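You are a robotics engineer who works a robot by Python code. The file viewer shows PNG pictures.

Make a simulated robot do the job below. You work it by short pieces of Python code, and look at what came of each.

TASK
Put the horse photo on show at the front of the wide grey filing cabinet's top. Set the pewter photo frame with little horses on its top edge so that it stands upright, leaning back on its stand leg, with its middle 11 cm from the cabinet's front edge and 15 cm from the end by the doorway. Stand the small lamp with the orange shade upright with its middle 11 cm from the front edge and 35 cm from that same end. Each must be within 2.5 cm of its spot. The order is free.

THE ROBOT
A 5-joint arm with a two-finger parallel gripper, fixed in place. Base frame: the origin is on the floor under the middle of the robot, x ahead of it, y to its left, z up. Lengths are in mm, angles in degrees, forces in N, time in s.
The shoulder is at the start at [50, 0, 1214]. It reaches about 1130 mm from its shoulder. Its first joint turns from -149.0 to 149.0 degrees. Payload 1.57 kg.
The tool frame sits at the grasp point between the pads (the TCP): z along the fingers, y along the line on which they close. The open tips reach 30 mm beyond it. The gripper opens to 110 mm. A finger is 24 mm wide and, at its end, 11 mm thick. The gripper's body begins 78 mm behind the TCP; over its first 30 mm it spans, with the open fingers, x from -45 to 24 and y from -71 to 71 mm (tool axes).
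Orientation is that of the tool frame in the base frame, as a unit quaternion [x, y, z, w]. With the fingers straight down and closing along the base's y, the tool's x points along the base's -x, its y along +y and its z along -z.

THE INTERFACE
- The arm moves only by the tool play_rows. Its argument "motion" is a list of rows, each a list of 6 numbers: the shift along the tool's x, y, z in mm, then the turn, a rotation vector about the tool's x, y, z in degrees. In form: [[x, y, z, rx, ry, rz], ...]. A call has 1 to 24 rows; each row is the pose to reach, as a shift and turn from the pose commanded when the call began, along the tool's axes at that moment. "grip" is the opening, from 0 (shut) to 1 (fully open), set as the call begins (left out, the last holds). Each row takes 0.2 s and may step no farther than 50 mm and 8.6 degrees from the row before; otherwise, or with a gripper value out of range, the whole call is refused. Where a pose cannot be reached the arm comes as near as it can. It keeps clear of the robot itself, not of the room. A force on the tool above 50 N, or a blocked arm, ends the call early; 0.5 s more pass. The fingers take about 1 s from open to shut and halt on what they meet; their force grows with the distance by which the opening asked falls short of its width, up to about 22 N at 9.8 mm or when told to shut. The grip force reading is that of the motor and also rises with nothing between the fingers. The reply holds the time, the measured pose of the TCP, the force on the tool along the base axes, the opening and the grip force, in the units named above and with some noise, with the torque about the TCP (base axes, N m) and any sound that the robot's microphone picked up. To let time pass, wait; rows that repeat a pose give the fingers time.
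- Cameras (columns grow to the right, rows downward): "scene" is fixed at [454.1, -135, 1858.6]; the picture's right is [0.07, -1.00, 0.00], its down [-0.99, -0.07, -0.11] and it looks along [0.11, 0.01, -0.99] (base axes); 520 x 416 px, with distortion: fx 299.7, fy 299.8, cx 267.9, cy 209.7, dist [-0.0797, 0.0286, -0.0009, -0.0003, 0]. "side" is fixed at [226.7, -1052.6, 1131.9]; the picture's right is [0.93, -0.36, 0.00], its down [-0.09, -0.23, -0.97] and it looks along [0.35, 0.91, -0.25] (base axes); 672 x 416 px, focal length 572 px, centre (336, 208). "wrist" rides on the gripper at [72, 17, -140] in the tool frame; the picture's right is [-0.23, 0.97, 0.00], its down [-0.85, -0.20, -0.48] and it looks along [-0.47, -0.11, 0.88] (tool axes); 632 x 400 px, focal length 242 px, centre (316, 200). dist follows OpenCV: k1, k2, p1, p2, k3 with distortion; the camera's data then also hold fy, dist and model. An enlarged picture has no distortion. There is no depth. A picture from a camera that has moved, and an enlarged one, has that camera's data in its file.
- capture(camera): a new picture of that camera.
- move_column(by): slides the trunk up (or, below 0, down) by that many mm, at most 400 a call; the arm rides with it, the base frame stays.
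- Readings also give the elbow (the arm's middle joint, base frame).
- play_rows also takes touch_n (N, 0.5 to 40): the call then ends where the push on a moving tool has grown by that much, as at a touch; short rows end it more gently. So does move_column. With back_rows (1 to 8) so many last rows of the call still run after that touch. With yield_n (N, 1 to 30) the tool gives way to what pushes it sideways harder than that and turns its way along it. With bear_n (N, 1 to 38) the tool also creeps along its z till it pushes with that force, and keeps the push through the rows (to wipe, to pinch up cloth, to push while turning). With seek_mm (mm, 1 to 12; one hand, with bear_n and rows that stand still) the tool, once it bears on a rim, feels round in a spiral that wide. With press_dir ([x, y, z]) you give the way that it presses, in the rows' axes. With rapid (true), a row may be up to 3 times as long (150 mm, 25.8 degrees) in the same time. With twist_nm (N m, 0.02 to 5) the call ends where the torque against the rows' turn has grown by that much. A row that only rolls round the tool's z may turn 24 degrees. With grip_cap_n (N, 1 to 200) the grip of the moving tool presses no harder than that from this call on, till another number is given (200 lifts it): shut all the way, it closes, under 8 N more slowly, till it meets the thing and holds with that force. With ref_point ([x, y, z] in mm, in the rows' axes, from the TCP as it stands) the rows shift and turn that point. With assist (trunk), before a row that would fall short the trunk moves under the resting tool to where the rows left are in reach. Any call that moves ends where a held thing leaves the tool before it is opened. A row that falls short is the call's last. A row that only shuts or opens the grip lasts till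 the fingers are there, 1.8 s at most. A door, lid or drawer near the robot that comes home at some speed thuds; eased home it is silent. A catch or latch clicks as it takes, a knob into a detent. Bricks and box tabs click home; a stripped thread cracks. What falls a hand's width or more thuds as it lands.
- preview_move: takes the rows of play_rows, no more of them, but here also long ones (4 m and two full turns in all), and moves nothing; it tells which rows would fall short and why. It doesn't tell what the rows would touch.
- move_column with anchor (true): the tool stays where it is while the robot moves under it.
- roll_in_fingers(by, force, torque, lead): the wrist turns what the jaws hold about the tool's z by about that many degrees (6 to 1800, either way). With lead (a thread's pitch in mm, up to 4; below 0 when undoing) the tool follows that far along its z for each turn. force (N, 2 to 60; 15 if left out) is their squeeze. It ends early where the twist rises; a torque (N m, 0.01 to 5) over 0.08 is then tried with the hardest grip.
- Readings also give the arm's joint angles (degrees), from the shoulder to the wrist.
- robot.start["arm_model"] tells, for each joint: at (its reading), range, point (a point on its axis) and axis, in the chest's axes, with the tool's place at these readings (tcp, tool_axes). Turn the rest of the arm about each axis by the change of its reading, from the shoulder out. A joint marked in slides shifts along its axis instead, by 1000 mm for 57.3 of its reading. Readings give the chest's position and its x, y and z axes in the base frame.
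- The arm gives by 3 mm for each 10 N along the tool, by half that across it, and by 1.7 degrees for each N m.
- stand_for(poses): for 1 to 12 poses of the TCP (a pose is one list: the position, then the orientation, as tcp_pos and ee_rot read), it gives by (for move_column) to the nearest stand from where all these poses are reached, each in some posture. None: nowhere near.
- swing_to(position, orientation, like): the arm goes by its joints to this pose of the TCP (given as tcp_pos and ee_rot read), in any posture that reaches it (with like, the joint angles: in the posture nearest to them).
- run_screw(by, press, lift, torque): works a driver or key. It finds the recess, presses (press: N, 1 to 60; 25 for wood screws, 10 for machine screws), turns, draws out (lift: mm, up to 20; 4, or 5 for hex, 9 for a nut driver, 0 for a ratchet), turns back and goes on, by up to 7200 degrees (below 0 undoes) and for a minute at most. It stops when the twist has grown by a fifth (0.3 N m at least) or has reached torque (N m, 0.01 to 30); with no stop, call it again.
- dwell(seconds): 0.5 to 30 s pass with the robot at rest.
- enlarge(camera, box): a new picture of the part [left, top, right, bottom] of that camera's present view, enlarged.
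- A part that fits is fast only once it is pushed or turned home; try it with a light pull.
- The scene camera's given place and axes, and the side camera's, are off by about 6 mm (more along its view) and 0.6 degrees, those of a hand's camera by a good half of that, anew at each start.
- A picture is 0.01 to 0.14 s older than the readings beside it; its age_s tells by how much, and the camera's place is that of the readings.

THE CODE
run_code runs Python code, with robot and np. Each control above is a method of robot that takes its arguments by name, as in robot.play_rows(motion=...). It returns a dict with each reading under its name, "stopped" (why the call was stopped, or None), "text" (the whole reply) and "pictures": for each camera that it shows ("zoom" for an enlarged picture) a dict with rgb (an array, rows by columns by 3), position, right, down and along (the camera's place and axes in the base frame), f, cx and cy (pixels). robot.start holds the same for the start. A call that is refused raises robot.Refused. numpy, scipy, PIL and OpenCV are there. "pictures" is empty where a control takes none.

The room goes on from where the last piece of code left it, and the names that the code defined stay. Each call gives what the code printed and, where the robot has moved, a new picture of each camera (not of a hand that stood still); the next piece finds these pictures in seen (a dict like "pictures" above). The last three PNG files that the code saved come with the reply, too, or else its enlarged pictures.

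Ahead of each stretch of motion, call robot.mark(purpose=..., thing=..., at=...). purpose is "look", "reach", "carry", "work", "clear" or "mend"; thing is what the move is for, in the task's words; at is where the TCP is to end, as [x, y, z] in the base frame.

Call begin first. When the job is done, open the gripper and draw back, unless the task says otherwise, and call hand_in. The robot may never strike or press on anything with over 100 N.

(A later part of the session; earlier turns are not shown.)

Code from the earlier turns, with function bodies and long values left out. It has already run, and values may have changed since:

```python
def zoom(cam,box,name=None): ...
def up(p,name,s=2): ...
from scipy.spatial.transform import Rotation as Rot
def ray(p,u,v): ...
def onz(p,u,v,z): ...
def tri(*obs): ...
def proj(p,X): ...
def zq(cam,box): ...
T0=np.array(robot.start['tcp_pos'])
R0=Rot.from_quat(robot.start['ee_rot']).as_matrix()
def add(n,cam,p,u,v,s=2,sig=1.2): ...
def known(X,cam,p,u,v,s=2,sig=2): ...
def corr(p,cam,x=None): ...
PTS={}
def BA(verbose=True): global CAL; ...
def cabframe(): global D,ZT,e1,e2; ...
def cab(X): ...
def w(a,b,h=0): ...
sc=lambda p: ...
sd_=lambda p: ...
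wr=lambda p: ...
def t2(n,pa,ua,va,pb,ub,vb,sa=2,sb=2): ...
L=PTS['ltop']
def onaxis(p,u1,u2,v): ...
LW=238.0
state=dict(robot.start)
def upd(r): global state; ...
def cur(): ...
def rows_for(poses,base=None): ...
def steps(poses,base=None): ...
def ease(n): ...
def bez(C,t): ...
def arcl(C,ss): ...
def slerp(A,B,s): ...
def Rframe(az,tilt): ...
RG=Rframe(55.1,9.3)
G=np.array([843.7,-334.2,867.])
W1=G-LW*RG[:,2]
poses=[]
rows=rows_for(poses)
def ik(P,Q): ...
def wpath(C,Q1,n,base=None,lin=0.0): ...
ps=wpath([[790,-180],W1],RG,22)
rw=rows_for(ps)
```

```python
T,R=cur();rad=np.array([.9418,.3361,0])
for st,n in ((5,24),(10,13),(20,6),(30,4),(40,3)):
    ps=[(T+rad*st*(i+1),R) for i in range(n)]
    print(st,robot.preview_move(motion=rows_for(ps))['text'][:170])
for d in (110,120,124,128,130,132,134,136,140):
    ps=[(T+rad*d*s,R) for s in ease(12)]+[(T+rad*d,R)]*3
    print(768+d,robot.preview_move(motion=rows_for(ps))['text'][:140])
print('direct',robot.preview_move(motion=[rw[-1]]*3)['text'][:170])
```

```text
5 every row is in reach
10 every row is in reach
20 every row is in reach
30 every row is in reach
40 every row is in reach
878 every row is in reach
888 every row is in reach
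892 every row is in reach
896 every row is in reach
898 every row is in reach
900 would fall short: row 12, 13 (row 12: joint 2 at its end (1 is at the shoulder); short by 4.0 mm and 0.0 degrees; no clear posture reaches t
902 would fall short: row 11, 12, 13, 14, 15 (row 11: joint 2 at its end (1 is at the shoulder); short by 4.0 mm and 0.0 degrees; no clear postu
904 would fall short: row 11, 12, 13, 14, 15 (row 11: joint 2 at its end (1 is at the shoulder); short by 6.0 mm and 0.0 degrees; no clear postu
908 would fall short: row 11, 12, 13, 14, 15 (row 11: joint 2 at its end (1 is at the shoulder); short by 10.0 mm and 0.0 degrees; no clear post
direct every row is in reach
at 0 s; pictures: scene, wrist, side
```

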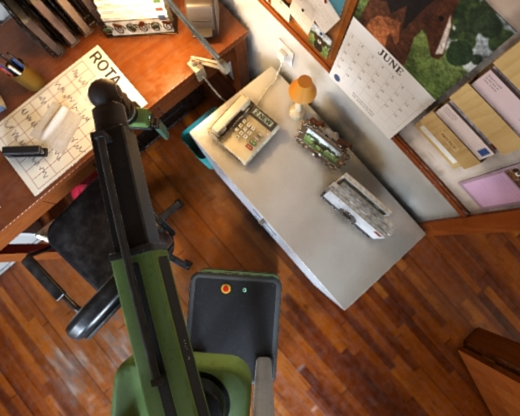

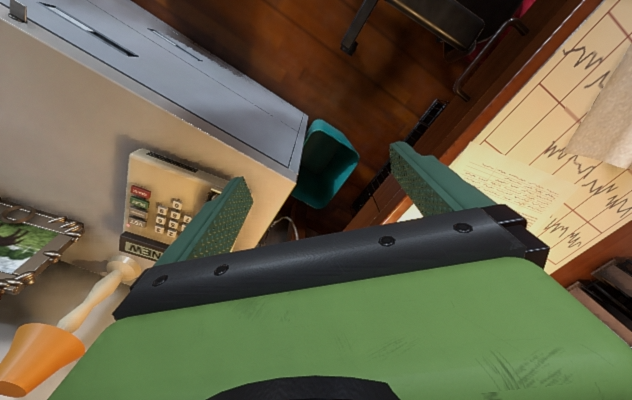

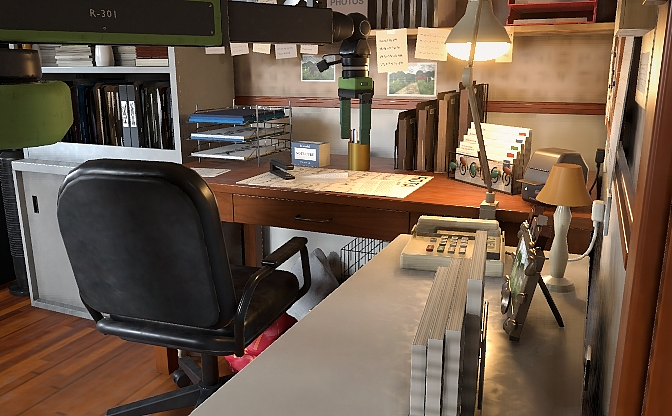

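```python
RG=Rframe(55.1,8.3);W1=G-LW*RG[:,2]
for mid in ([760,-230],[790,-180],[820,-50],[860,0],[880,100]):
    for n,lin in ((18,.4),(20,.2),(23,0)):
        ps=wpath([mid,W1],RG,n,lin=lin)
        t=robot.preview_move(motion=rows_for(ps))['text']
        import re
        m=re.match(r'would fall short: row ([\d, ]+)',t)
        print(mid,n,np.round(steps(ps),1),round(min(np.linalg.norm((P-L)[:2]) for P,_ in ps)),t[:130])
        if m:
            for k in m.group(1).split(','): print('     ',ik(*ps[int(k)-1]))
print(ik(*ps[-1]))
```

```text
[760, -230] 18 [43.9  4. ] 181 would fall short: row 16 (row 16: the arm can't take that pose from this posture; short by 10.0 mm and 1.0 degrees; another postur
      [  21.9  859.4    2.   -97.5  -73.3 1214.4]
[760, -230] 20 [42.5  3.9] 181 would fall short: row 16 (row 16: the arm can't take that pose from this posture; short by 22.0 mm and 2.0 degrees; another postur
      [  20.2  832.2    2.3  -97.   -68.4 1214.4]
[760, -230] 23 [39.7  3.6] 181 would fall short: row 16, 17 (row 16: the arm can't take that pose from this posture; short by 24.0 mm and 2.0 degrees; another po
      [  16.8  794.2    2.7  -96.   -59.5 1214.4]
      [  18.7  813.4    2.5  -96.5  -64.4 1214.4]
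[790, -180] 18 [43.3  4. ] 174 would fall short: row 16 (row 16: the arm is stretched; short by 10.0 mm and 1.0 degrees; another posture of the arm reaches the l
      [  21.4  865.6    2.1  -97.5  -72.8 1214.4]
[790, -180] 20 [42.   3.9] 174 would fall short: row 16 (row 16: the arm can't take that pose from this posture; short by 22.0 mm and 2.0 degrees; another postur
      [  19.6  842.5    2.4  -96.9  -67.7 1214.4]
[790, -180] 23 [39.2  3.6] 174 would fall short: row 16, 17 (row 16: the arm can't take that pose from this posture; short by 24.0 mm and 2.0 degrees; another po
      [  16.   808.8    2.8  -95.9  -58.7 1214.4]
      [  18.   826.1    2.6  -96.5  -63.6 1214.4]
[820, -50] 18 [43.  4.] 160 would fall short: row 16 (row 16: the arm is stretched; short by 10.0 mm and 1.0 degrees; another posture of the arm reaches the l
      [  21.1  873.1    2.1  -97.5  -72.5 1214.4]
[820, -50] 20 [41.7  3.9] 159 would fall short: row 16 (row 16: the arm can't take that pose from this posture; short by 11.0 mm and 1.0 degrees; another postur
      [  19.   855.2    2.4  -96.9  -67.1 1214.4]
[820, -50] 23 [38.9  3.6] 160 would fall short: row 16 (row 16: the arm can't take that pose from this posture; short by 24.0 mm and 2.0 degrees; another postur
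      [  15.3  827.8    2.9  -95.9  -58.  1214.4]
[860, 0] 18 [43.2  4. ] 148 would fall short: row 16 (row 16: the arm is stretched; short by 10.0 mm and 1.0 degrees; another posture of the arm reaches the l
      [  20.9  877.6    2.1  -97.5  -72.3 1214.4]
[860, 0] 20 [41.9  3.9] 148 would fall short: row 16 (row 16: the arm is stretched; short by 11.0 mm and 1.0 degrees; another posture of the arm reaches the l
      [  18.7  863.6    2.5  -96.9  -66.9 1214.4]
[860, 0] 23 [39.   3.6] 148 would fall short: row 16 (row 16: the arm can't take that pose from this posture; short by 24.0 mm and 2.0 degrees; another postur
      [  14.9  841.8    2.9  -95.9  -57.6 1214.4]
[880, 100] 18 [43.7  4. ] 142 would fall short: row 16 (row 16: the arm is stretched; short by 10.0 mm and 1.0 degrees; another posture of the arm reaches the l
      [  20.8  879.5    2.1  -97.5  -72.2 1214.4]
[880, 100] 20 [42.4  3.9] 142 would fall short: row 16 (row 16: the arm is stretched; short by 11.0 mm and 1.0 degrees; another posture of the arm reaches the l
      [  18.6  867.2    2.5  -96.9  -66.7 1214.4]
[880, 100] 23 [39.5  3.6] 142 would fall short: row 16, 17 (row 16: the arm can't take that pose from this posture; short by 24.0 mm and 2.0 degrees; another po
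      [  14.7  848.6    2.9  -95.9  -57.4 1214.4]
      [  16.8  858.2    2.7  -96.4  -62.4 1214.4]
[  23.3  894.4    1.7  -98.1  -78.3 1214.4]
at 0 s; pictures: scene, wrist, side
```

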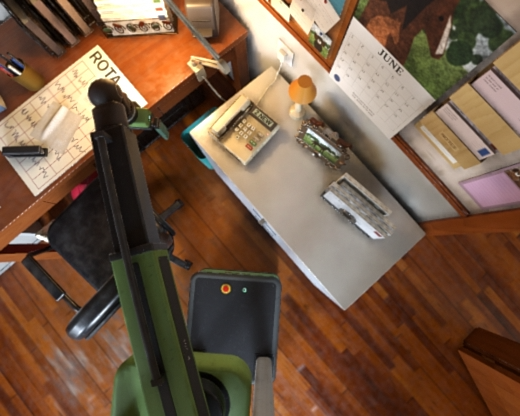

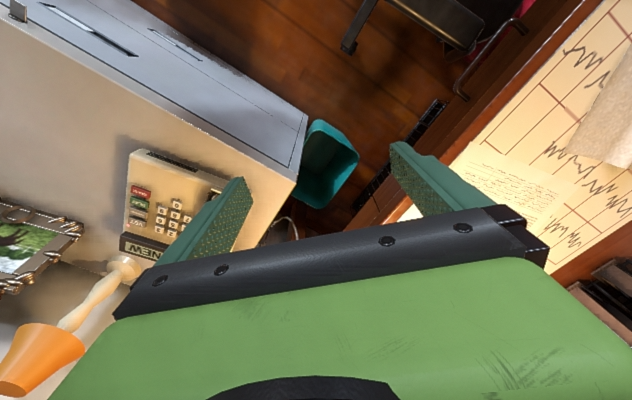

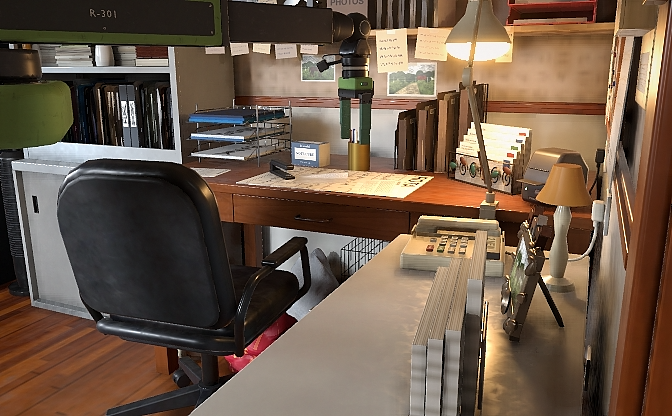

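```python
def trap(n,k=3):
    v=np.minimum(1,np.minimum(np.arange(1,n+1),np.arange(n,0,-1))/k);return np.cumsum(v)/v.sum()
def wpath(C,Q1,n,k=3,base=None):
    T,R=cur() if base is None else base
    W0=T-LW*R[:,2]
    C=[W0]+[np.array([c[0],c[1],W0[2]]) for c in C]
    ss=trap(n,k);out=[]
    for s,Wp in zip(ss,arcl(C,ss)):
        Q=slerp(R,Q1,s);out.append((Wp+LW*Q[:,2],Q))
    return out
Wa=W1+np.array([-19,35,0])
ps=wpath([[790,-160],Wa],RG,15);rw=rows_for(ps)
t=robot.preview_move(motion=rw)['text'];print(steps(ps),t)
if t.startswith('every'):
    robot.mark(purpose='reach',thing='pewter photo frame',at=[float(x) for x in G])
    upd(robot.play_rows(motion=rw,grip=0.5))
    print(ps[-1][0],Rot.from_matrix(RG).as_quat())
    a1=zq('wrist',[130,60,450,300]);up(a1,'a1')
    a2=zq('side',[440,0,672,260]);up(a2,'a2')
```

```text
(np.float64(43.80697696767697), np.float64(4.283194073593738)) every row is in reach
{'stopped': None, 'time': 2.2, 'tcp_pos': [784.7, -63.5, 978.1], 'ee_rot': [-0.273, 0.961, 0.039, -0.018], 'force': [-0.6, 0.6, 0.2], 'ft_torque': [0.03, 0.01, 0.0], 'grip_width': 55.3, 'finger_force': 0.1, 'joint angles': [6.1, 0.0, 0.0, 13.4, 3.4, -93.7, -37.8], 'chest position': [0.8, 0.4, 1214.3]}
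[ 824.7       -299.2        978.8923862] [-0.46130977  0.88428287  0.06416188 -0.03347176]
at 2 s; pictures: scene, wrist, side, a1.png, a2.png
```

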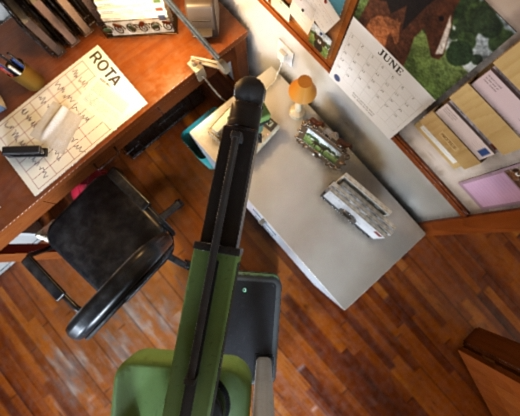

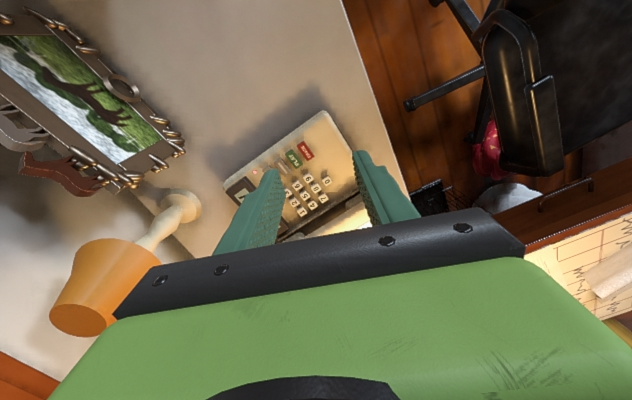

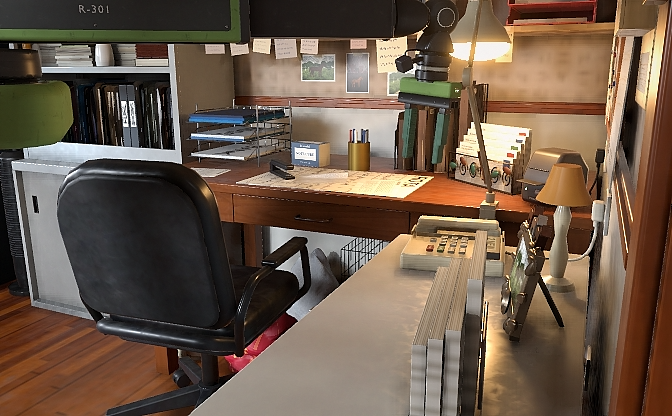

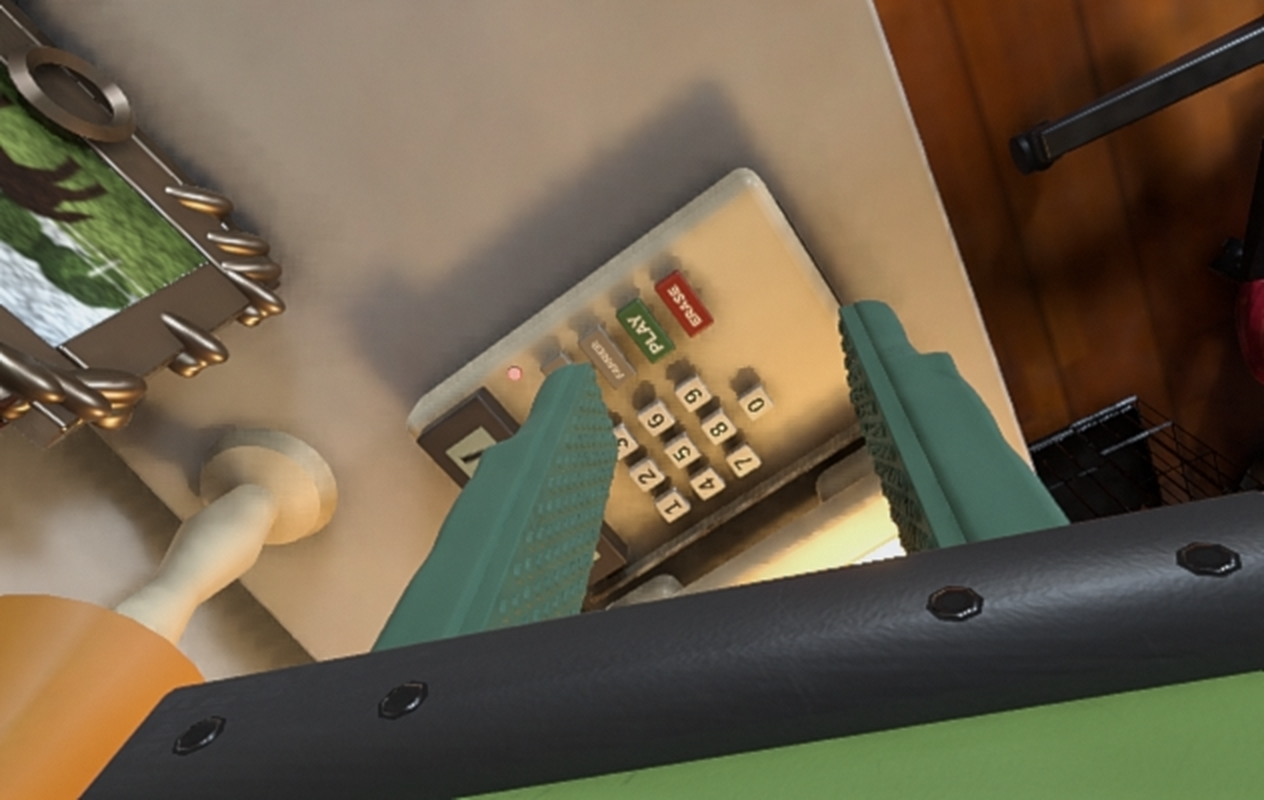

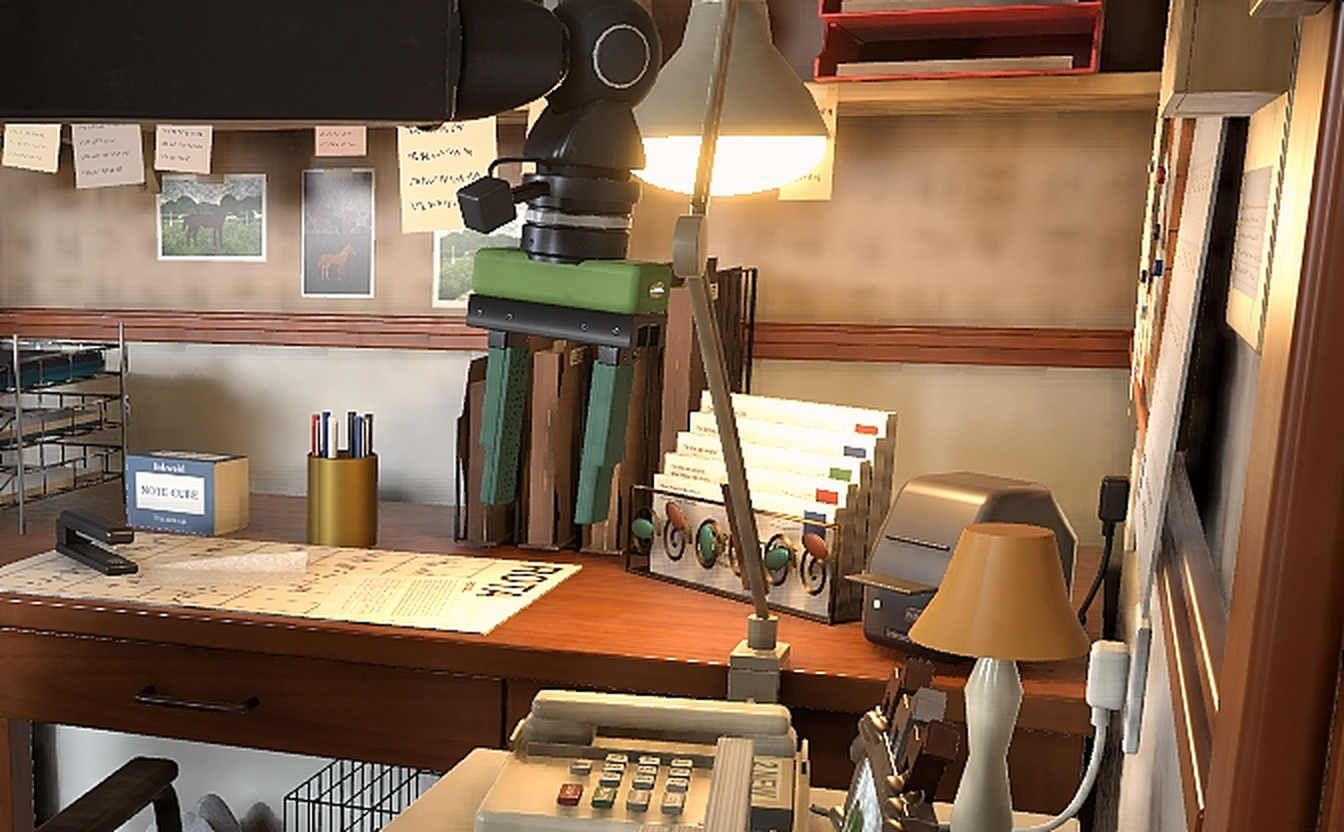

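```python
print(state['text'])
for i in (7,8,9,10): print(i+1,ps[i][0].round(1),ik(*ps[i]))
a3=zq('wrist',[0,0,260,210]);up(a3,'a3')
a4=zq('wrist',[0,170,260,350]);up(a4,'a4')
for n in ('k0','k9','er','pTL','pBL'): print(n,proj(wr(a1),PTS[n])[0].round(1)*2)
for n in ('pTL','pBL','pBR'): print(n,proj(wr(a3),PTS[n])[0].round(1)*2)
print(proj(wr(a4),PTS['ltop'])*2)
```

```text
time: 2.2
tcp_pos: [784.7, -63.5, 978.1]
ee_rot: [-0.273, 0.961, 0.039, -0.018]
force: [-0.6, 0.6, 0.2]
ft_torque: [0.03, 0.01, 0.0]
grip_width: 55.3
finger_force: 0.1
joint angles: [6.1, 0.0, 0.0, 13.4, 3.4, -93.7, -37.8]
elbow: [698.4, -68.3, 1214.0]
out of reach, approached as far as the arm can: row 9 (row 9: the arm can't take that pose from this posture; short by 22.0 mm and 2.0 degrees)
joints allow a turn about the tool's z of: [210.0, -130.0]
trunk travel left (down, up): [-709.0, 261.0]
chest position: [0.8, 0.4, 1214.3]
chest axes: [[1.0, 0.0, 0.0001], [0.0, 1.0, -0.0002], [-0.0001, 0.0002, 1.0]]
8 [783.9 -41.1 977.2] [   4.2  748.     3.2  -93.3  -33.8 1214.4]
9 [787.2 -84.3 977.4] [   7.6  758.4    3.2  -94.1  -41.3 1214.4]
10 [ 791.5 -127.7  977.6] [  10.8  772.2    3.2  -94.9  -48.8 1214.4]
11 [ 796.9 -171.   977.9] [  13.8  789.4    3.   -95.7  -56.  1214.4]
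k0 [757.2 400.8]
k9 [694.4 391.4]
er [685.6 302. ]
pTL [ 56.4 346. ]
pBL [208.4 259. ]
pTL [447.  624.2]
pBL [620.6 524.6]
pBR [203.4 136.4]
[[366.39990402 669.59183236]]
at 2 s; pictures: a3.png, a4.png
```

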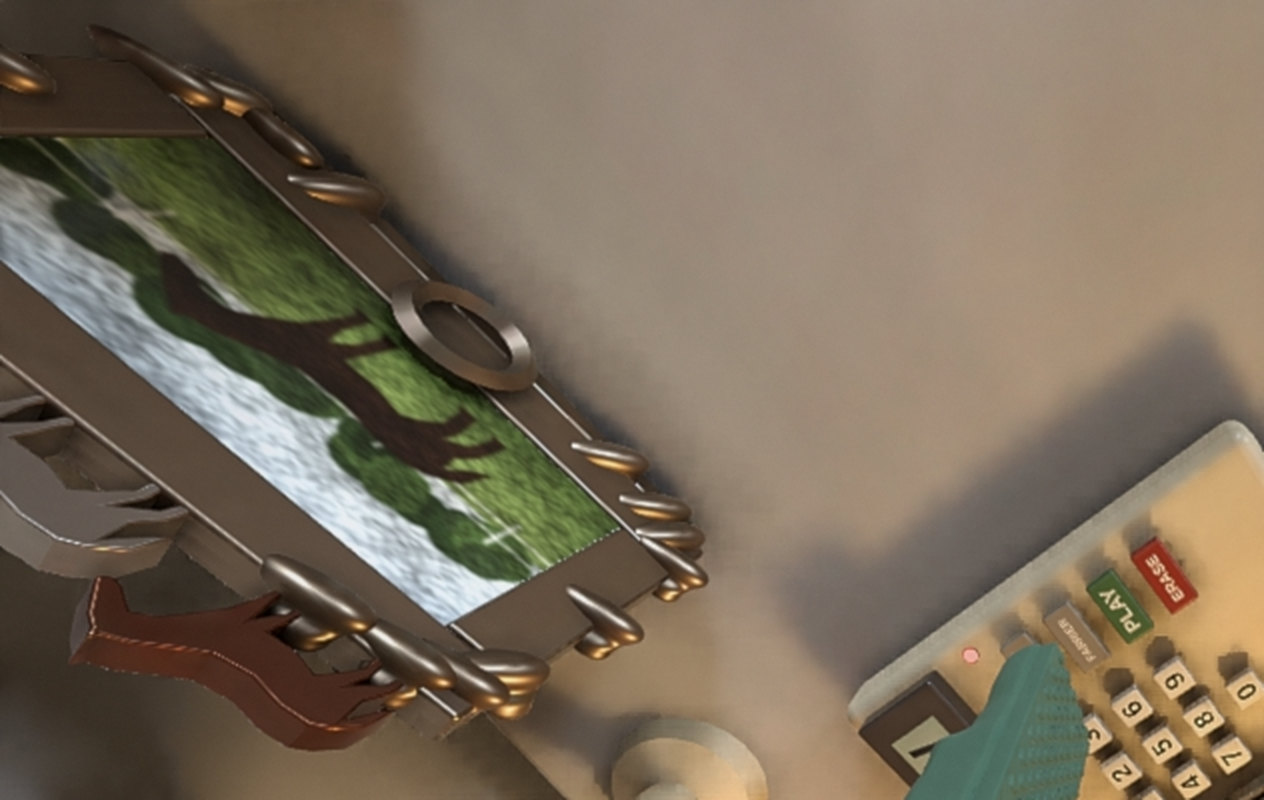

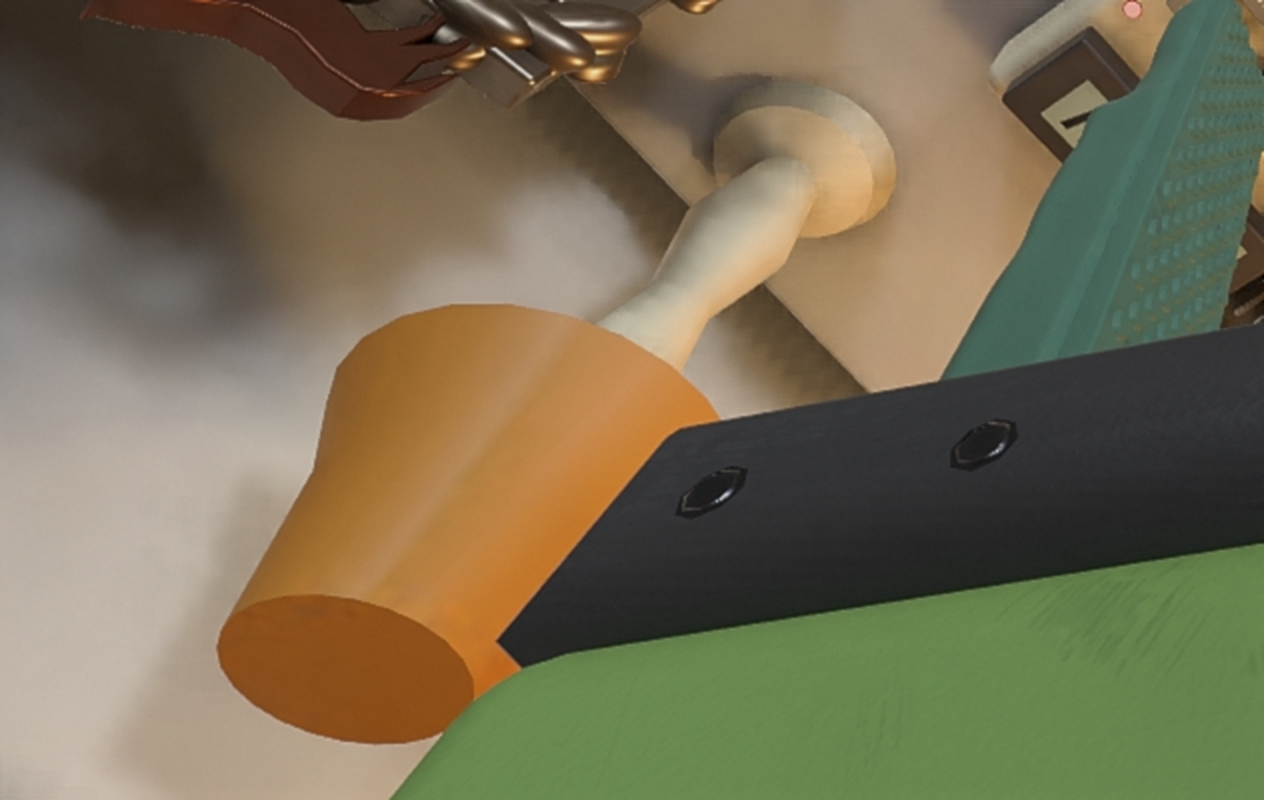

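```python
add('k0','wrist',a1,756,404,sig=2);add('k9','wrist',a1,694,395,sig=2);add('er','wrist',a1,685,305,sig=2)
add('pTL','wrist',a3,446,626,sig=2);add('pBL','wrist',a3,620,528,sig=2);add('pBR','wrist',a3,209,136,sig=3);add('ltop','wrist',a4,349,667,sig=2)
BA();cabframe();L=PTS['ltop']
T,R=cur();print(ik(T,R))
Wa=W1+np.array([-19,35,0])
ps=wpath([[810,-200],Wa],RG,24)
for dz in (-2,-1.2,-0.8,-0.4,0,0.4,0.8,1.2,2):
    pp=[(P+[0,0,dz*s],Q) for (P,Q),s in zip(ps,trap(24))]
    print(dz,robot.preview_move(motion=rows_for(pp))['text'][:140])
```

```text
cal [[ 2.43 -3.4  -7.49 -0.14  0.7   0.12]
 [-1.22  1.87  3.26  0.27 -0.1   0.19]
 [ 0.57  1.5   0.65 -0.13 -0.19 -0.4 ]] cost 15.146317819401242
A [876.6 195.8 712.9] [1.1 1.2 1.5] [[-0.7, -0.5], [0.7, 0.3], [-0.5, -0.8]]
B [1189.3 -114.7  712.9] [1.5 1.3 1.6] [[0.3, 0.7], [-0.3, -0.2]]
C [ 536.3 -770.5  712.9] [2.4 2.8 1.6] [[0.4, -0.8]]
D [ 224.5 -460.3  712.9] [2.4 2.5 1.6] [[-0.3, 0.7]]
ltop [ 992.7 -232.5  949.4] [1.2 1.  1.3] [[0.2, 0.1], [0.3, 0.3], [-6.2, 0.1], [2.8, 1.0]]
fbr [ 791.6 -419.9  856.4] [1.3 1.5 1.7] [[0.2, -0.2], [-0.3, 0.1]]
pTL [ 877.5 -265.1  837.4] [1.1 1.1 1.6] [[-0.2, -0.3], [0.2, -0.7], [0.0, -0.2], [-0.5, -0.7]]
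pBL [ 862.7 -255.4  752.8] [1.2 1.2 1.8] [[-0.2, -0.3], [-1.0, 1.4], [-0.0, 0.8], [-0.3, -1.3]]
pBR [ 776.4 -380.8  752.8] [1.3 1.5 1.8] [[-0.5, 0.2], [1.0, 0.3], [-1.9, 0.4]]
pTR [ 789.6 -389.9  837.6] [1.4 1.5 1.9] [[0.0, -0.1], [-2.6, 4.2]]
k0 [853.   -4.9 759.5] [0.9 0.9 1.2] [[0.3, -0.3], [-0.2, -0.0], [0.1, 0.1], [-0.0, -0.8]]
k3 [892.7 -62.1 759.5] [0.9 1.  1.3] [[0.1, -0.1], [-0.2, 0.1], [-0.0, 0.2]]
k9 [857.3 -35.7 759.4] [0.9 0.9 1.3] [[0.5, -0.5], [-0.1, -0.2], [0.3, -0.3], [-0.5, -1.1]]
er [816.8 -53.  759.5] [0.9 1.  1.3] [[0.1, 0.3], [-0.2, -0.0], [0.2, 0.5], [-0.3, -0.9]]
lcd [ 916.3 -140.4  767. ] [1.  1.  1.4] [[0.0, 0.9], [0.3, -0.3], [0.3, -0.1]]
drw2 [980.  341.8 632.5] [4.6 3.1 9.3] [[0.1, 0.2], [0.2, 0.3]]
[[-0.4, -0.5], [-0.4, -0.3], [-1.3, -0.1], [0.5, -0.1], [-0.1, -0.9], [-0.3, 1.9], [-1.0, -0.0]]
[   6.   751.7    3.4  -93.6  -37.6 1215.2]
-2 would fall short: row 3, 4, 5, 6, 7, 8, 9, 10, 11, 12, 13, 14, 15, 16, 17, 18, 19, 20, 21, 22, 23, 24 (row 3: the arm can't take that pose f
-1.2 would fall short: row 3, 4, 5, 6, 7, 8, 9, 10, 11, 12, 13, 14, 15, 17, 18, 19, 20, 21, 22, 23, 24 (row 3: the arm can't take that pose from 
-0.8 would fall short: row 3, 4, 5, 6, 7, 8, 9, 10, 11, 12, 13, 14, 15, 17, 18, 19, 20, 21, 22, 23, 24 (row 3: the arm can't take that pose from 
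-0.4 would fall short: row 3, 4, 5, 6, 7, 8, 9, 10, 11, 12, 13, 14, 15, 18, 19, 20, 21, 22, 23, 24 (row 3: the arm can't take that pose from this
0 would fall short: row 3, 4, 5, 6, 7, 8, 9, 10, 11, 12, 13, 15, 19, 20, 22, 23, 24 (row 3: the arm can't take that pose from this posture; sh
0.4 would fall short: row 3, 4, 5, 6, 7, 8, 9, 10, 11, 12, 13, 20, 22, 24 (row 3: the arm can't take that pose from this posture; short by 12.0 
0.8 would fall short: row 3, 4, 5, 6, 7, 8, 9, 10, 11, 12, 13, 20 (row 3: the arm can't take that pose from this posture; short by 12.0 mm and 1
1.2 would fall short: row 3, 4, 5, 6, 7, 8, 9, 10, 11, 12, 13 (row 3: the arm can't take that pose from this posture; short by 12.0 mm and 1.0 d
2 would fall short: row 3, 4, 5, 6, 7, 8, 9, 10, 11, 12 (row 3: the arm can't take that pose from this posture; short by 12.0 mm and 1.0 degre
at 2 s; pictures: scene, wrist, side
```

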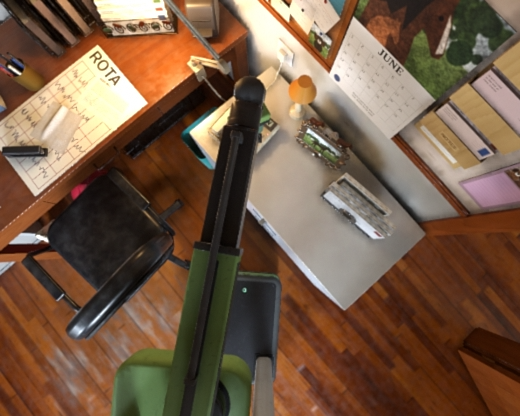

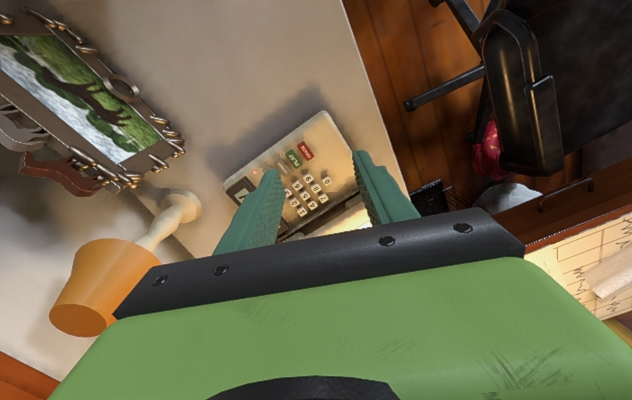

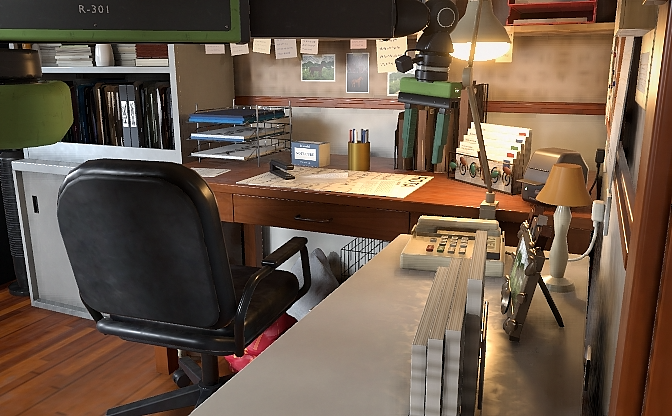

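```python
base0=(T0,R0)
old=wpath([[790,-160],Wa],RG,15,base=base0)
def nfail(t):
    m=re.match(r'would fall short: row ([\d, ]+)',t)
    return len(m.group(1).split(',')) if m else 0
for nm,b in (('meas',cur()),('row9',old[8])):
    ps=wpath([[810,-200],Wa],RG,24,base=b)
    print(nm,[(round(dz,1),nfail(robot.preview_move(motion=rows_for([(P+[0,0,dz],Q) for P,Q in ps],b))['text'])) for dz in np.arange(-2,3.1,0.25)])
T,R=cur()
for dz in (-10,10): print(dz,robot.preview_move(motion=rows_for([(T+[0,0,dz],R)]*3))['text'][:140])
```

```text
meas [(np.float64(-2.0), 24), (np.float64(-1.8), 24), (np.float64(-1.5), 23), (np.float64(-1.2), 22), (np.float64(-1.0), 22), (np.float64(-0.8), 22), (np.float64(-0.5), 21), (np.float64(-0.2), 19), (np.float64(0.0), 17), (np.float64(0.2), 16), (np.float64(0.5), 12), (np.float64(0.8), 10), (np.float64(1.0), 9), (np.float64(1.2), 8), (np.float64(1.5), 7), (np.float64(1.8), 4), (np.float64(2.0), 0), (np.float64(2.2), 0), (np.float64(2.5), 0), (np.float64(2.8), 0), (np.float64(3.0), 0)]
row9 [(np.float64(-2.0), 24), (np.float64(-1.8), 24), (np.float64(-1.5), 22), (np.float64(-1.2), 22), (np.float64(-1.0), 21), (np.float64(-0.8), 20), (np.float64(-0.5), 18), (np.float64(-0.2), 14), (np.float64(0.0), 12), (np.float64(0.2), 12), (np.float64(0.5), 10), (np.float64(0.8), 8), (np.float64(1.0), 8), (np.float64(1.2), 7), (np.float64(1.5), 4), (np.float64(1.8), 0), (np.float64(2.0), 0), (np.float64(2.2), 0), (np.float64(2.5), 0), (np.float64(2.8), 0), (np.float64(3.0), 0)]
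-10 would fall short: row 1, 2, 3 (row 1: the arm can't take that pose from this posture; short by 11.0 mm and 0.0 degrees; no clear posture rea
10 would fall short: row 1, 2, 3 (row 1: the arm can't take that pose from this posture; short by 9.0 mm and 0.0 degrees; no clear posture reac
at 2 s; pictures: scene, wrist, side
```

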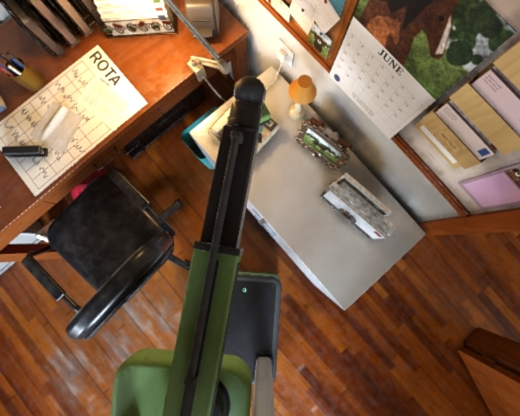

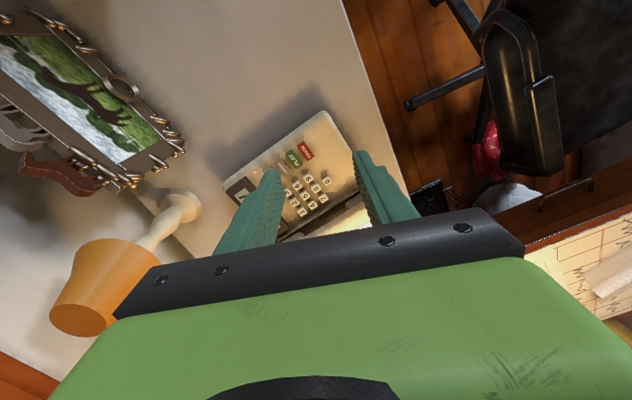

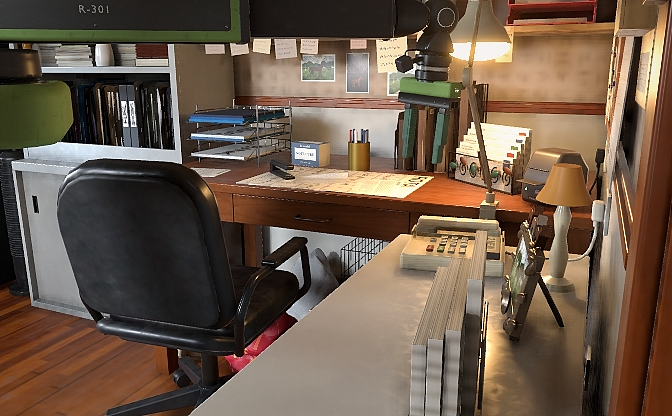

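```python
import time
def short(t):
    m=re.search(r'short by ([\d.]+) mm',t);return float(m.group(1)) if m else 0
def zoff(P,Q):
    v=[]
    for d in (20,20.25,20.5,20.75):
        a=short(robot.preview_move(motion=rows_for([(P+[0,0,d],Q)]))['text']);b=short(robot.preview_move(motion=rows_for([(P-[0,0,d],Q)]))['text'])
        v.append((a,b))
    v=np.array(v);return (v[:,1]-v[:,0]).mean()/2,v.mean()
t0=time.time()
ps=wpath([[810,-200],Wa],RG,24)
print(zoff(*cur()))
for i in (2,6,12,18,23): print(i,zoff(*ps[i]))
print(time.time()-t0)
print([(float(dz),nfail(robot.preview_move(motion=rows_for([(P+[0,0,dz],Q) for P,Q in ps]))['text'])) for dz in np.arange(1,7.1,0.5)])
ps=wpath([[810,-200],Wa],RG,8,k=2)
print([(float(dz),nfail(robot.preview_move(motion=rows_for([(P+[0,0,dz],Q) for P,Q in ps]))['text'])) for dz in np.arange(-3,7.1,0.5)])
```

```text
(np.float64(0.875), np.float64(20.375))
2 (np.float64(0.25), np.float64(29.0))
6 (np.float64(0.0), np.float64(64.0))
12 (np.float64(0.0), np.float64(121.0))
18 (np.float64(5.75), np.float64(177.75))
23 (np.float64(0.0), np.float64(216.0))
18.094453811645508
[(1.0, 9), (1.5, 7), (2.0, 0), (2.5, 0), (3.0, 0), (3.5, 1), (4.0, 1), (4.5, 2), (5.0, 3), (5.5, 9), (6.0, 15), (6.5, 16), (7.0, 21)]
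[(-3.0, 8), (-2.5, 8), (-2.0, 8), (-1.5, 7), (-1.0, 6), (-0.5, 6), (0.0, 6), (0.5, 5), (1.0, 4), (1.5, 4), (2.0, 3), (2.5, 0), (3.0, 0), (3.5, 1), (4.0, 2), (4.5, 2), (5.0, 2), (5.5, 2), (6.0, 4), (6.5, 4), (7.0, 4)]
at 2 s; pictures: scene, wrist, side
```

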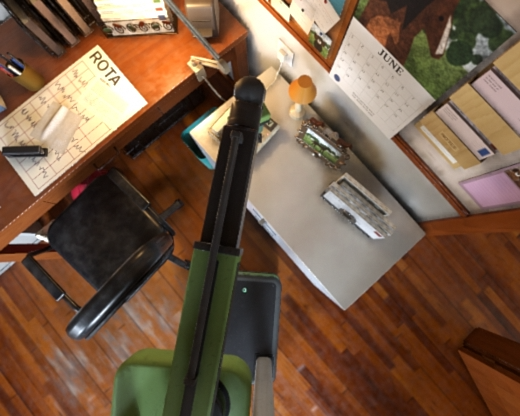

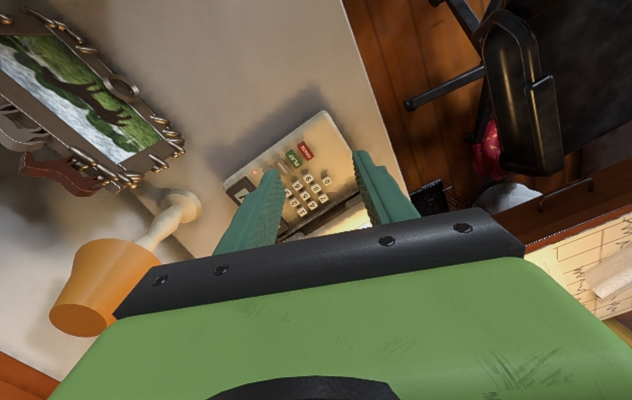

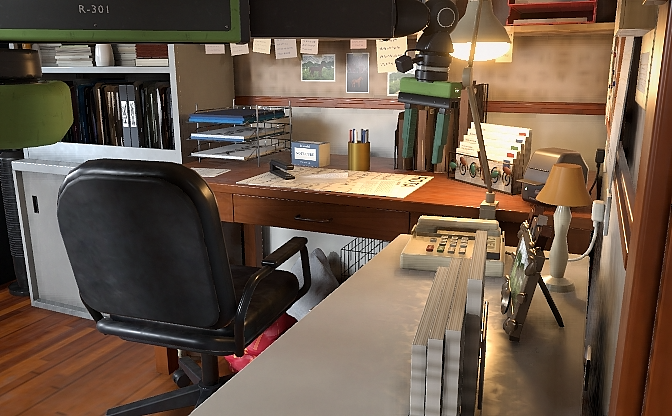

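```python
ps=wpath([[810,-200],Wa],RG,12,k=2)
def pv(pp): return robot.preview_move(motion=rows_for(pp))['text']
t0=time.time()
dzs=np.arange(-3,7.1,0.5);print(dzs)
for i in (0,1,2,4,7,11):
    pre=[(P+[0,0,2.7],Q) for P,Q in ps[:i]]
    print(i,[int(short(pv(pre+[(ps[i][0]+[0,0,dz],ps[i][1])]))) for dz in dzs])
T,R=cur()
print('still',[int(short(pv([(T+[0,0,dz],R)]))) for dz in dzs])
for d in ([25,0,0],[-25,0,0],[0,25,0],[0,-25,0]):
    print(d,[int(short(pv([(T+d+np.array([0,0,dz]),R)]))) for dz in dzs])
print(time.time()-t0)
```

```text
[-3.  -2.5 -2.  -1.5 -1.  -0.5  0.   0.5  1.   1.5  2.   2.5  3.   3.5
  4.   4.5  5.   5.5  6.   6.5  7. ]
0 [8, 7, 6, 0, 0, 0, 0, 0, 0, 0, 0, 0, 0, 6, 7, 8, 9, 9, 10, 10, 11]
1 [12, 11, 10, 9, 6, 0, 0, 0, 0, 0, 0, 0, 0, 0, 0, 11, 22, 22, 22, 22, 22]
2 [13, 13, 12, 12, 12, 11, 9, 0, 0, 0, 0, 0, 0, 0, 0, 0, 0, 12, 12, 12, 21]
4 [19, 19, 19, 19, 18, 17, 17, 11, 11, 11, 0, 0, 0, 0, 0, 0, 0, 0, 0, 0, 0]
7 [23, 23, 23, 23, 23, 23, 22, 22, 11, 11, 0, 0, 0, 0, 0, 0, 0, 0, 0, 0, 7]
11 [13, 13, 13, 13, 12, 12, 12, 12, 12, 12, 0, 0, 0, 0, 0, 0, 0, 0, 0, 0, 5]
still [4, 4, 3, 0, 0, 0, 0, 0, 0, 0, 0, 0, 0, 0, 0, 3, 4, 5, 5, 6, 6]
[25, 0, 0] [16, 9, 9, 0, 0, 0, 0, 0, 0, 0, 0, 0, 0, 9, 9, 9, 17, 17, 17, 18, 18]
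[-25, 0, 0] [9, 9, 9, 0, 0, 0, 0, 0, 0, 0, 0, 0, 0, 9, 9, 16, 17, 17, 18, 18, 18]
[0, 25, 0] [9, 9, 9, 0, 0, 0, 0, 0, 0, 0, 0, 0, 0, 9, 9, 16, 17, 17, 18, 18, 18]
[0, -25, 0] [9, 9, 9, 0, 0, 0, 0, 0, 0, 0, 0, 0, 0, 9, 9, 16, 17, 17, 17, 17, 18]
54.58559322357178
at 2 s; pictures: scene, wrist, side
```

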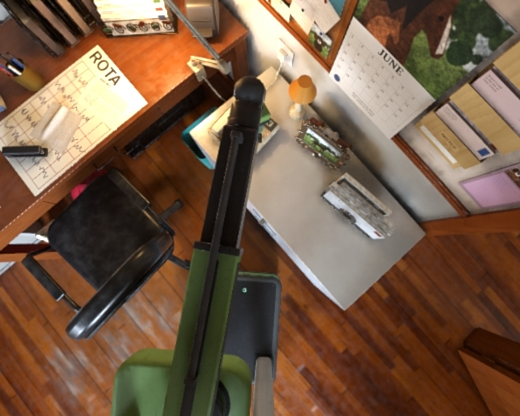

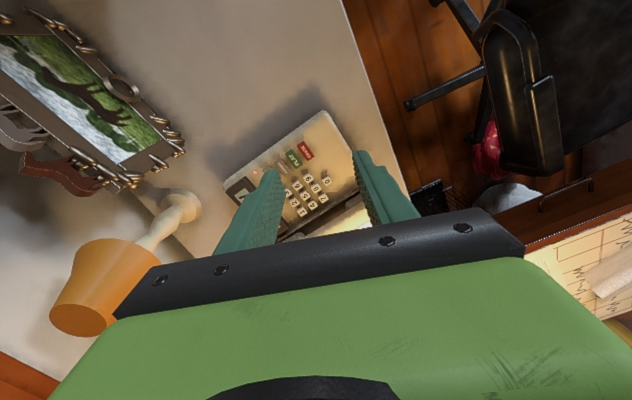

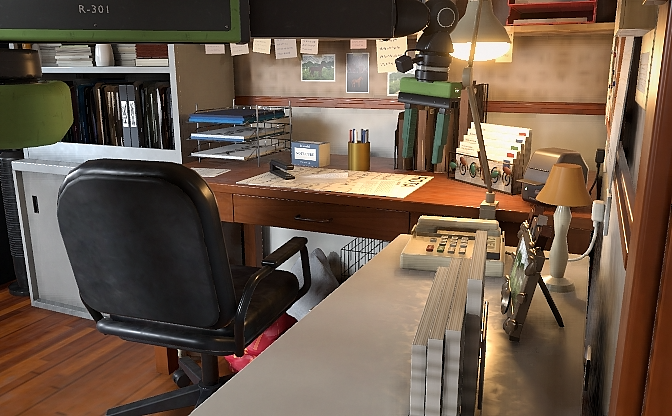

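```python
T,R=cur()
def window(pre,P,Q,dzs=np.arange(-5,9.1,1)):
    return [float(dz) for dz in dzs if not re.search(r'row [\d, ]*\b%d \('%(len(pre)+1),pv(pre+[(P+[0,0,dz],Q)]))]
for nm,d in (('-y',[0,-25,0]),('+y',[0,25,0]),('+x',[20,0,0]),('-x',[-20,0,0])):
    pre=[(T+np.array(d)*k+[0,0,0.8],R) for k in range(1,5)]
    print(nm,pv(pre)[:50],window(pre,T+np.array(d)*5,R))
for z in (-1.2,2.8):
    d=[0,-25,0];pre=[(T+np.array(d)*k+[0,0,z],R) for k in range(1,5)]
    print('z',z,pv(pre)[:50],window(pre,T+np.array(d)*5,R))
Wc=T-LW*R[:,2]
pp=[(Wc+LW*slerp(R,RG,s)[:,2],slerp(R,RG,s)) for s in (.2,.4,.6,.8,1)]
pre=[(P+[0,0,.8],Q) for P,Q in pp[:-1]]
print('turn',pv(pre)[:50],window(pre,*pp[-1]))
```

```text
-y every row is in reach [2.0, 3.0, 4.0, 5.0, 6.0]
+y would fall short: row 4 (row 4: the arm can't take [3.0, 4.0, 5.0, 6.0, 7.0]
+x would fall short: row 4 (row 4: the arm can't take [3.0, 4.0, 5.0, 6.0, 7.0]
-x every row is in reach [2.0, 3.0, 4.0, 5.0, 6.0]
z -1.2 would fall short: row 2, 3, 4 (row 2: the arm can' [3.0, 4.0, 5.0, 6.0, 7.0]
z 2.8 every row is in reach [2.0, 3.0, 4.0, 5.0, 6.0]
turn every row is in reach [2.0, 3.0, 4.0, 5.0, 6.0]
at 2 s; pictures: scene, wrist, side
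```

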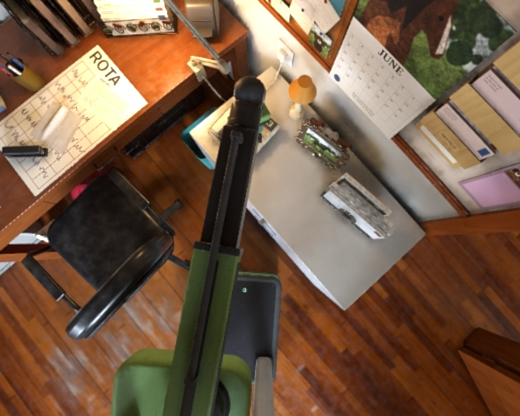

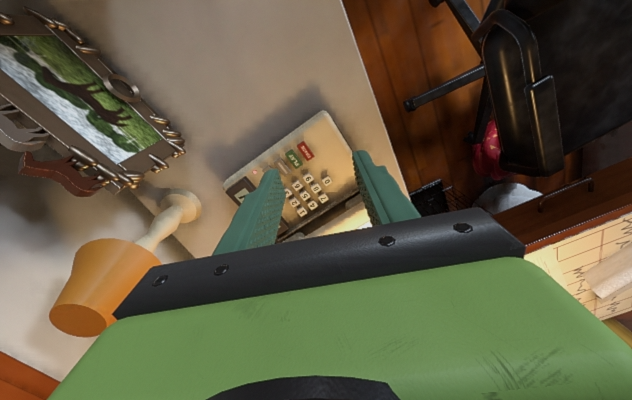

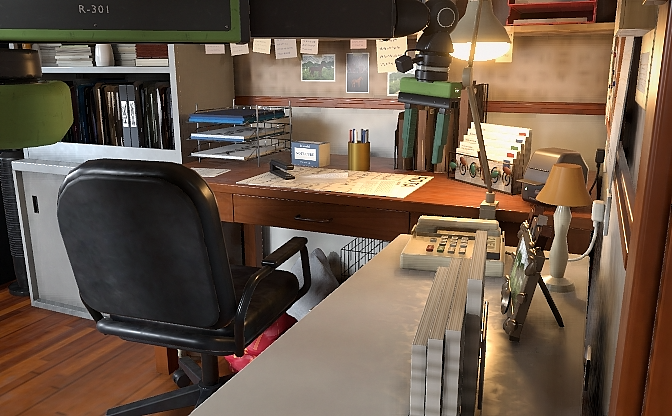

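```python
def fit(ps,cands=None):
    # choose a small height profile for which the preview is clean
    n=len(ps);best=[]
    for dz in (cands if cands is not None else np.arange(-5,5.1,0.5)):
        pp=[(P+[0,0,dz*min(1,(i+1)/3)],Q) for i,(P,Q) in enumerate(ps)]
        t=pv(pp);m=re.match(r'would fall short: row (\d+)',t)
        best.append((int(m.group(1)) if m else 99,float(dz)))
    top=max(b[0] for b in best);ok=[b[1] for b in best if b[0]==top];dz=ok[len(ok)//2]
    print('first short row',top,'offsets',ok)
    return [(P+[0,0,dz*min(1,(i+1)/3)],Q) for i,(P,Q) in enumerate(ps)],top
def play(ps,**kw):
    r=upd(robot.play_rows(motion=rows_for(ps),**kw))
    for l in r['text'].split('\n'):
        if not re.match(r'(time|tcp_pos|ee_rot|force|ft_torque|grip_width|finger_force|joint angles|elbow|trunk travel|chest)',l): print('>>',l)
    print('goal',ps[-1][0].round(1),Rot.from_matrix(ps[-1][1]).as_quat().round(3))
    return r
G=np.array([844.5,-335.2,866.5]);RG=Rframe(55.3,8.0);W1=G-LW*RG[:,2]
ps=wpath([[815,-230],W1],RG,10,k=3)
print(steps(ps),ik(*ps[-1]),min(np.linalg.norm((P-L)[:2]) for P,_ in ps))
pp,top=fit(ps)
if top==99:
    play(pp)
    a1=zq('wrist',[130,60,450,300]);up(a1,'a1')
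    a2=zq('side',[450,0,650,290]);up(a2,'a2')
```

```text
(np.float64(34.966801308783694), np.float64(2.9682989296226783)) [  23.3  894.3    1.6  -97.8  -78.5 1215.2] 175.08117687877547
first short row 99 offsets [3.0, 3.5, 4.0, 4.5, 5.0]
{'stopped': None, 'time': 4.1, 'tcp_pos': [825.0, -269.6, 978.5], 'ee_rot': [-0.417, 0.907, 0.058, -0.03], 'force': [-0.3, -0.1, 0.0], 'ft_torque': [0.03, 0.04, -0.02], 'grip_width': 55.3, 'finger_force': 0.1, 'joint angles': [19.9, 0.0, 0.0, 18.9, 2.3, -97.1, -69.2], 'chest position': [0.8, 0.3, 1214.3]}
>> out of reach, approached as far as the arm can: row 8 (row 8: the arm can't take that pose from this posture; short by 36.0 mm and 3.0 degrees)
>> joints allow a turn about the tool's z of: [240.0, -100.0]
goal [ 844.5 -335.2  983.5] [-0.463  0.884  0.062 -0.032]
at 4 s; pictures: scene, wrist, side, a1.png, a2.png
```

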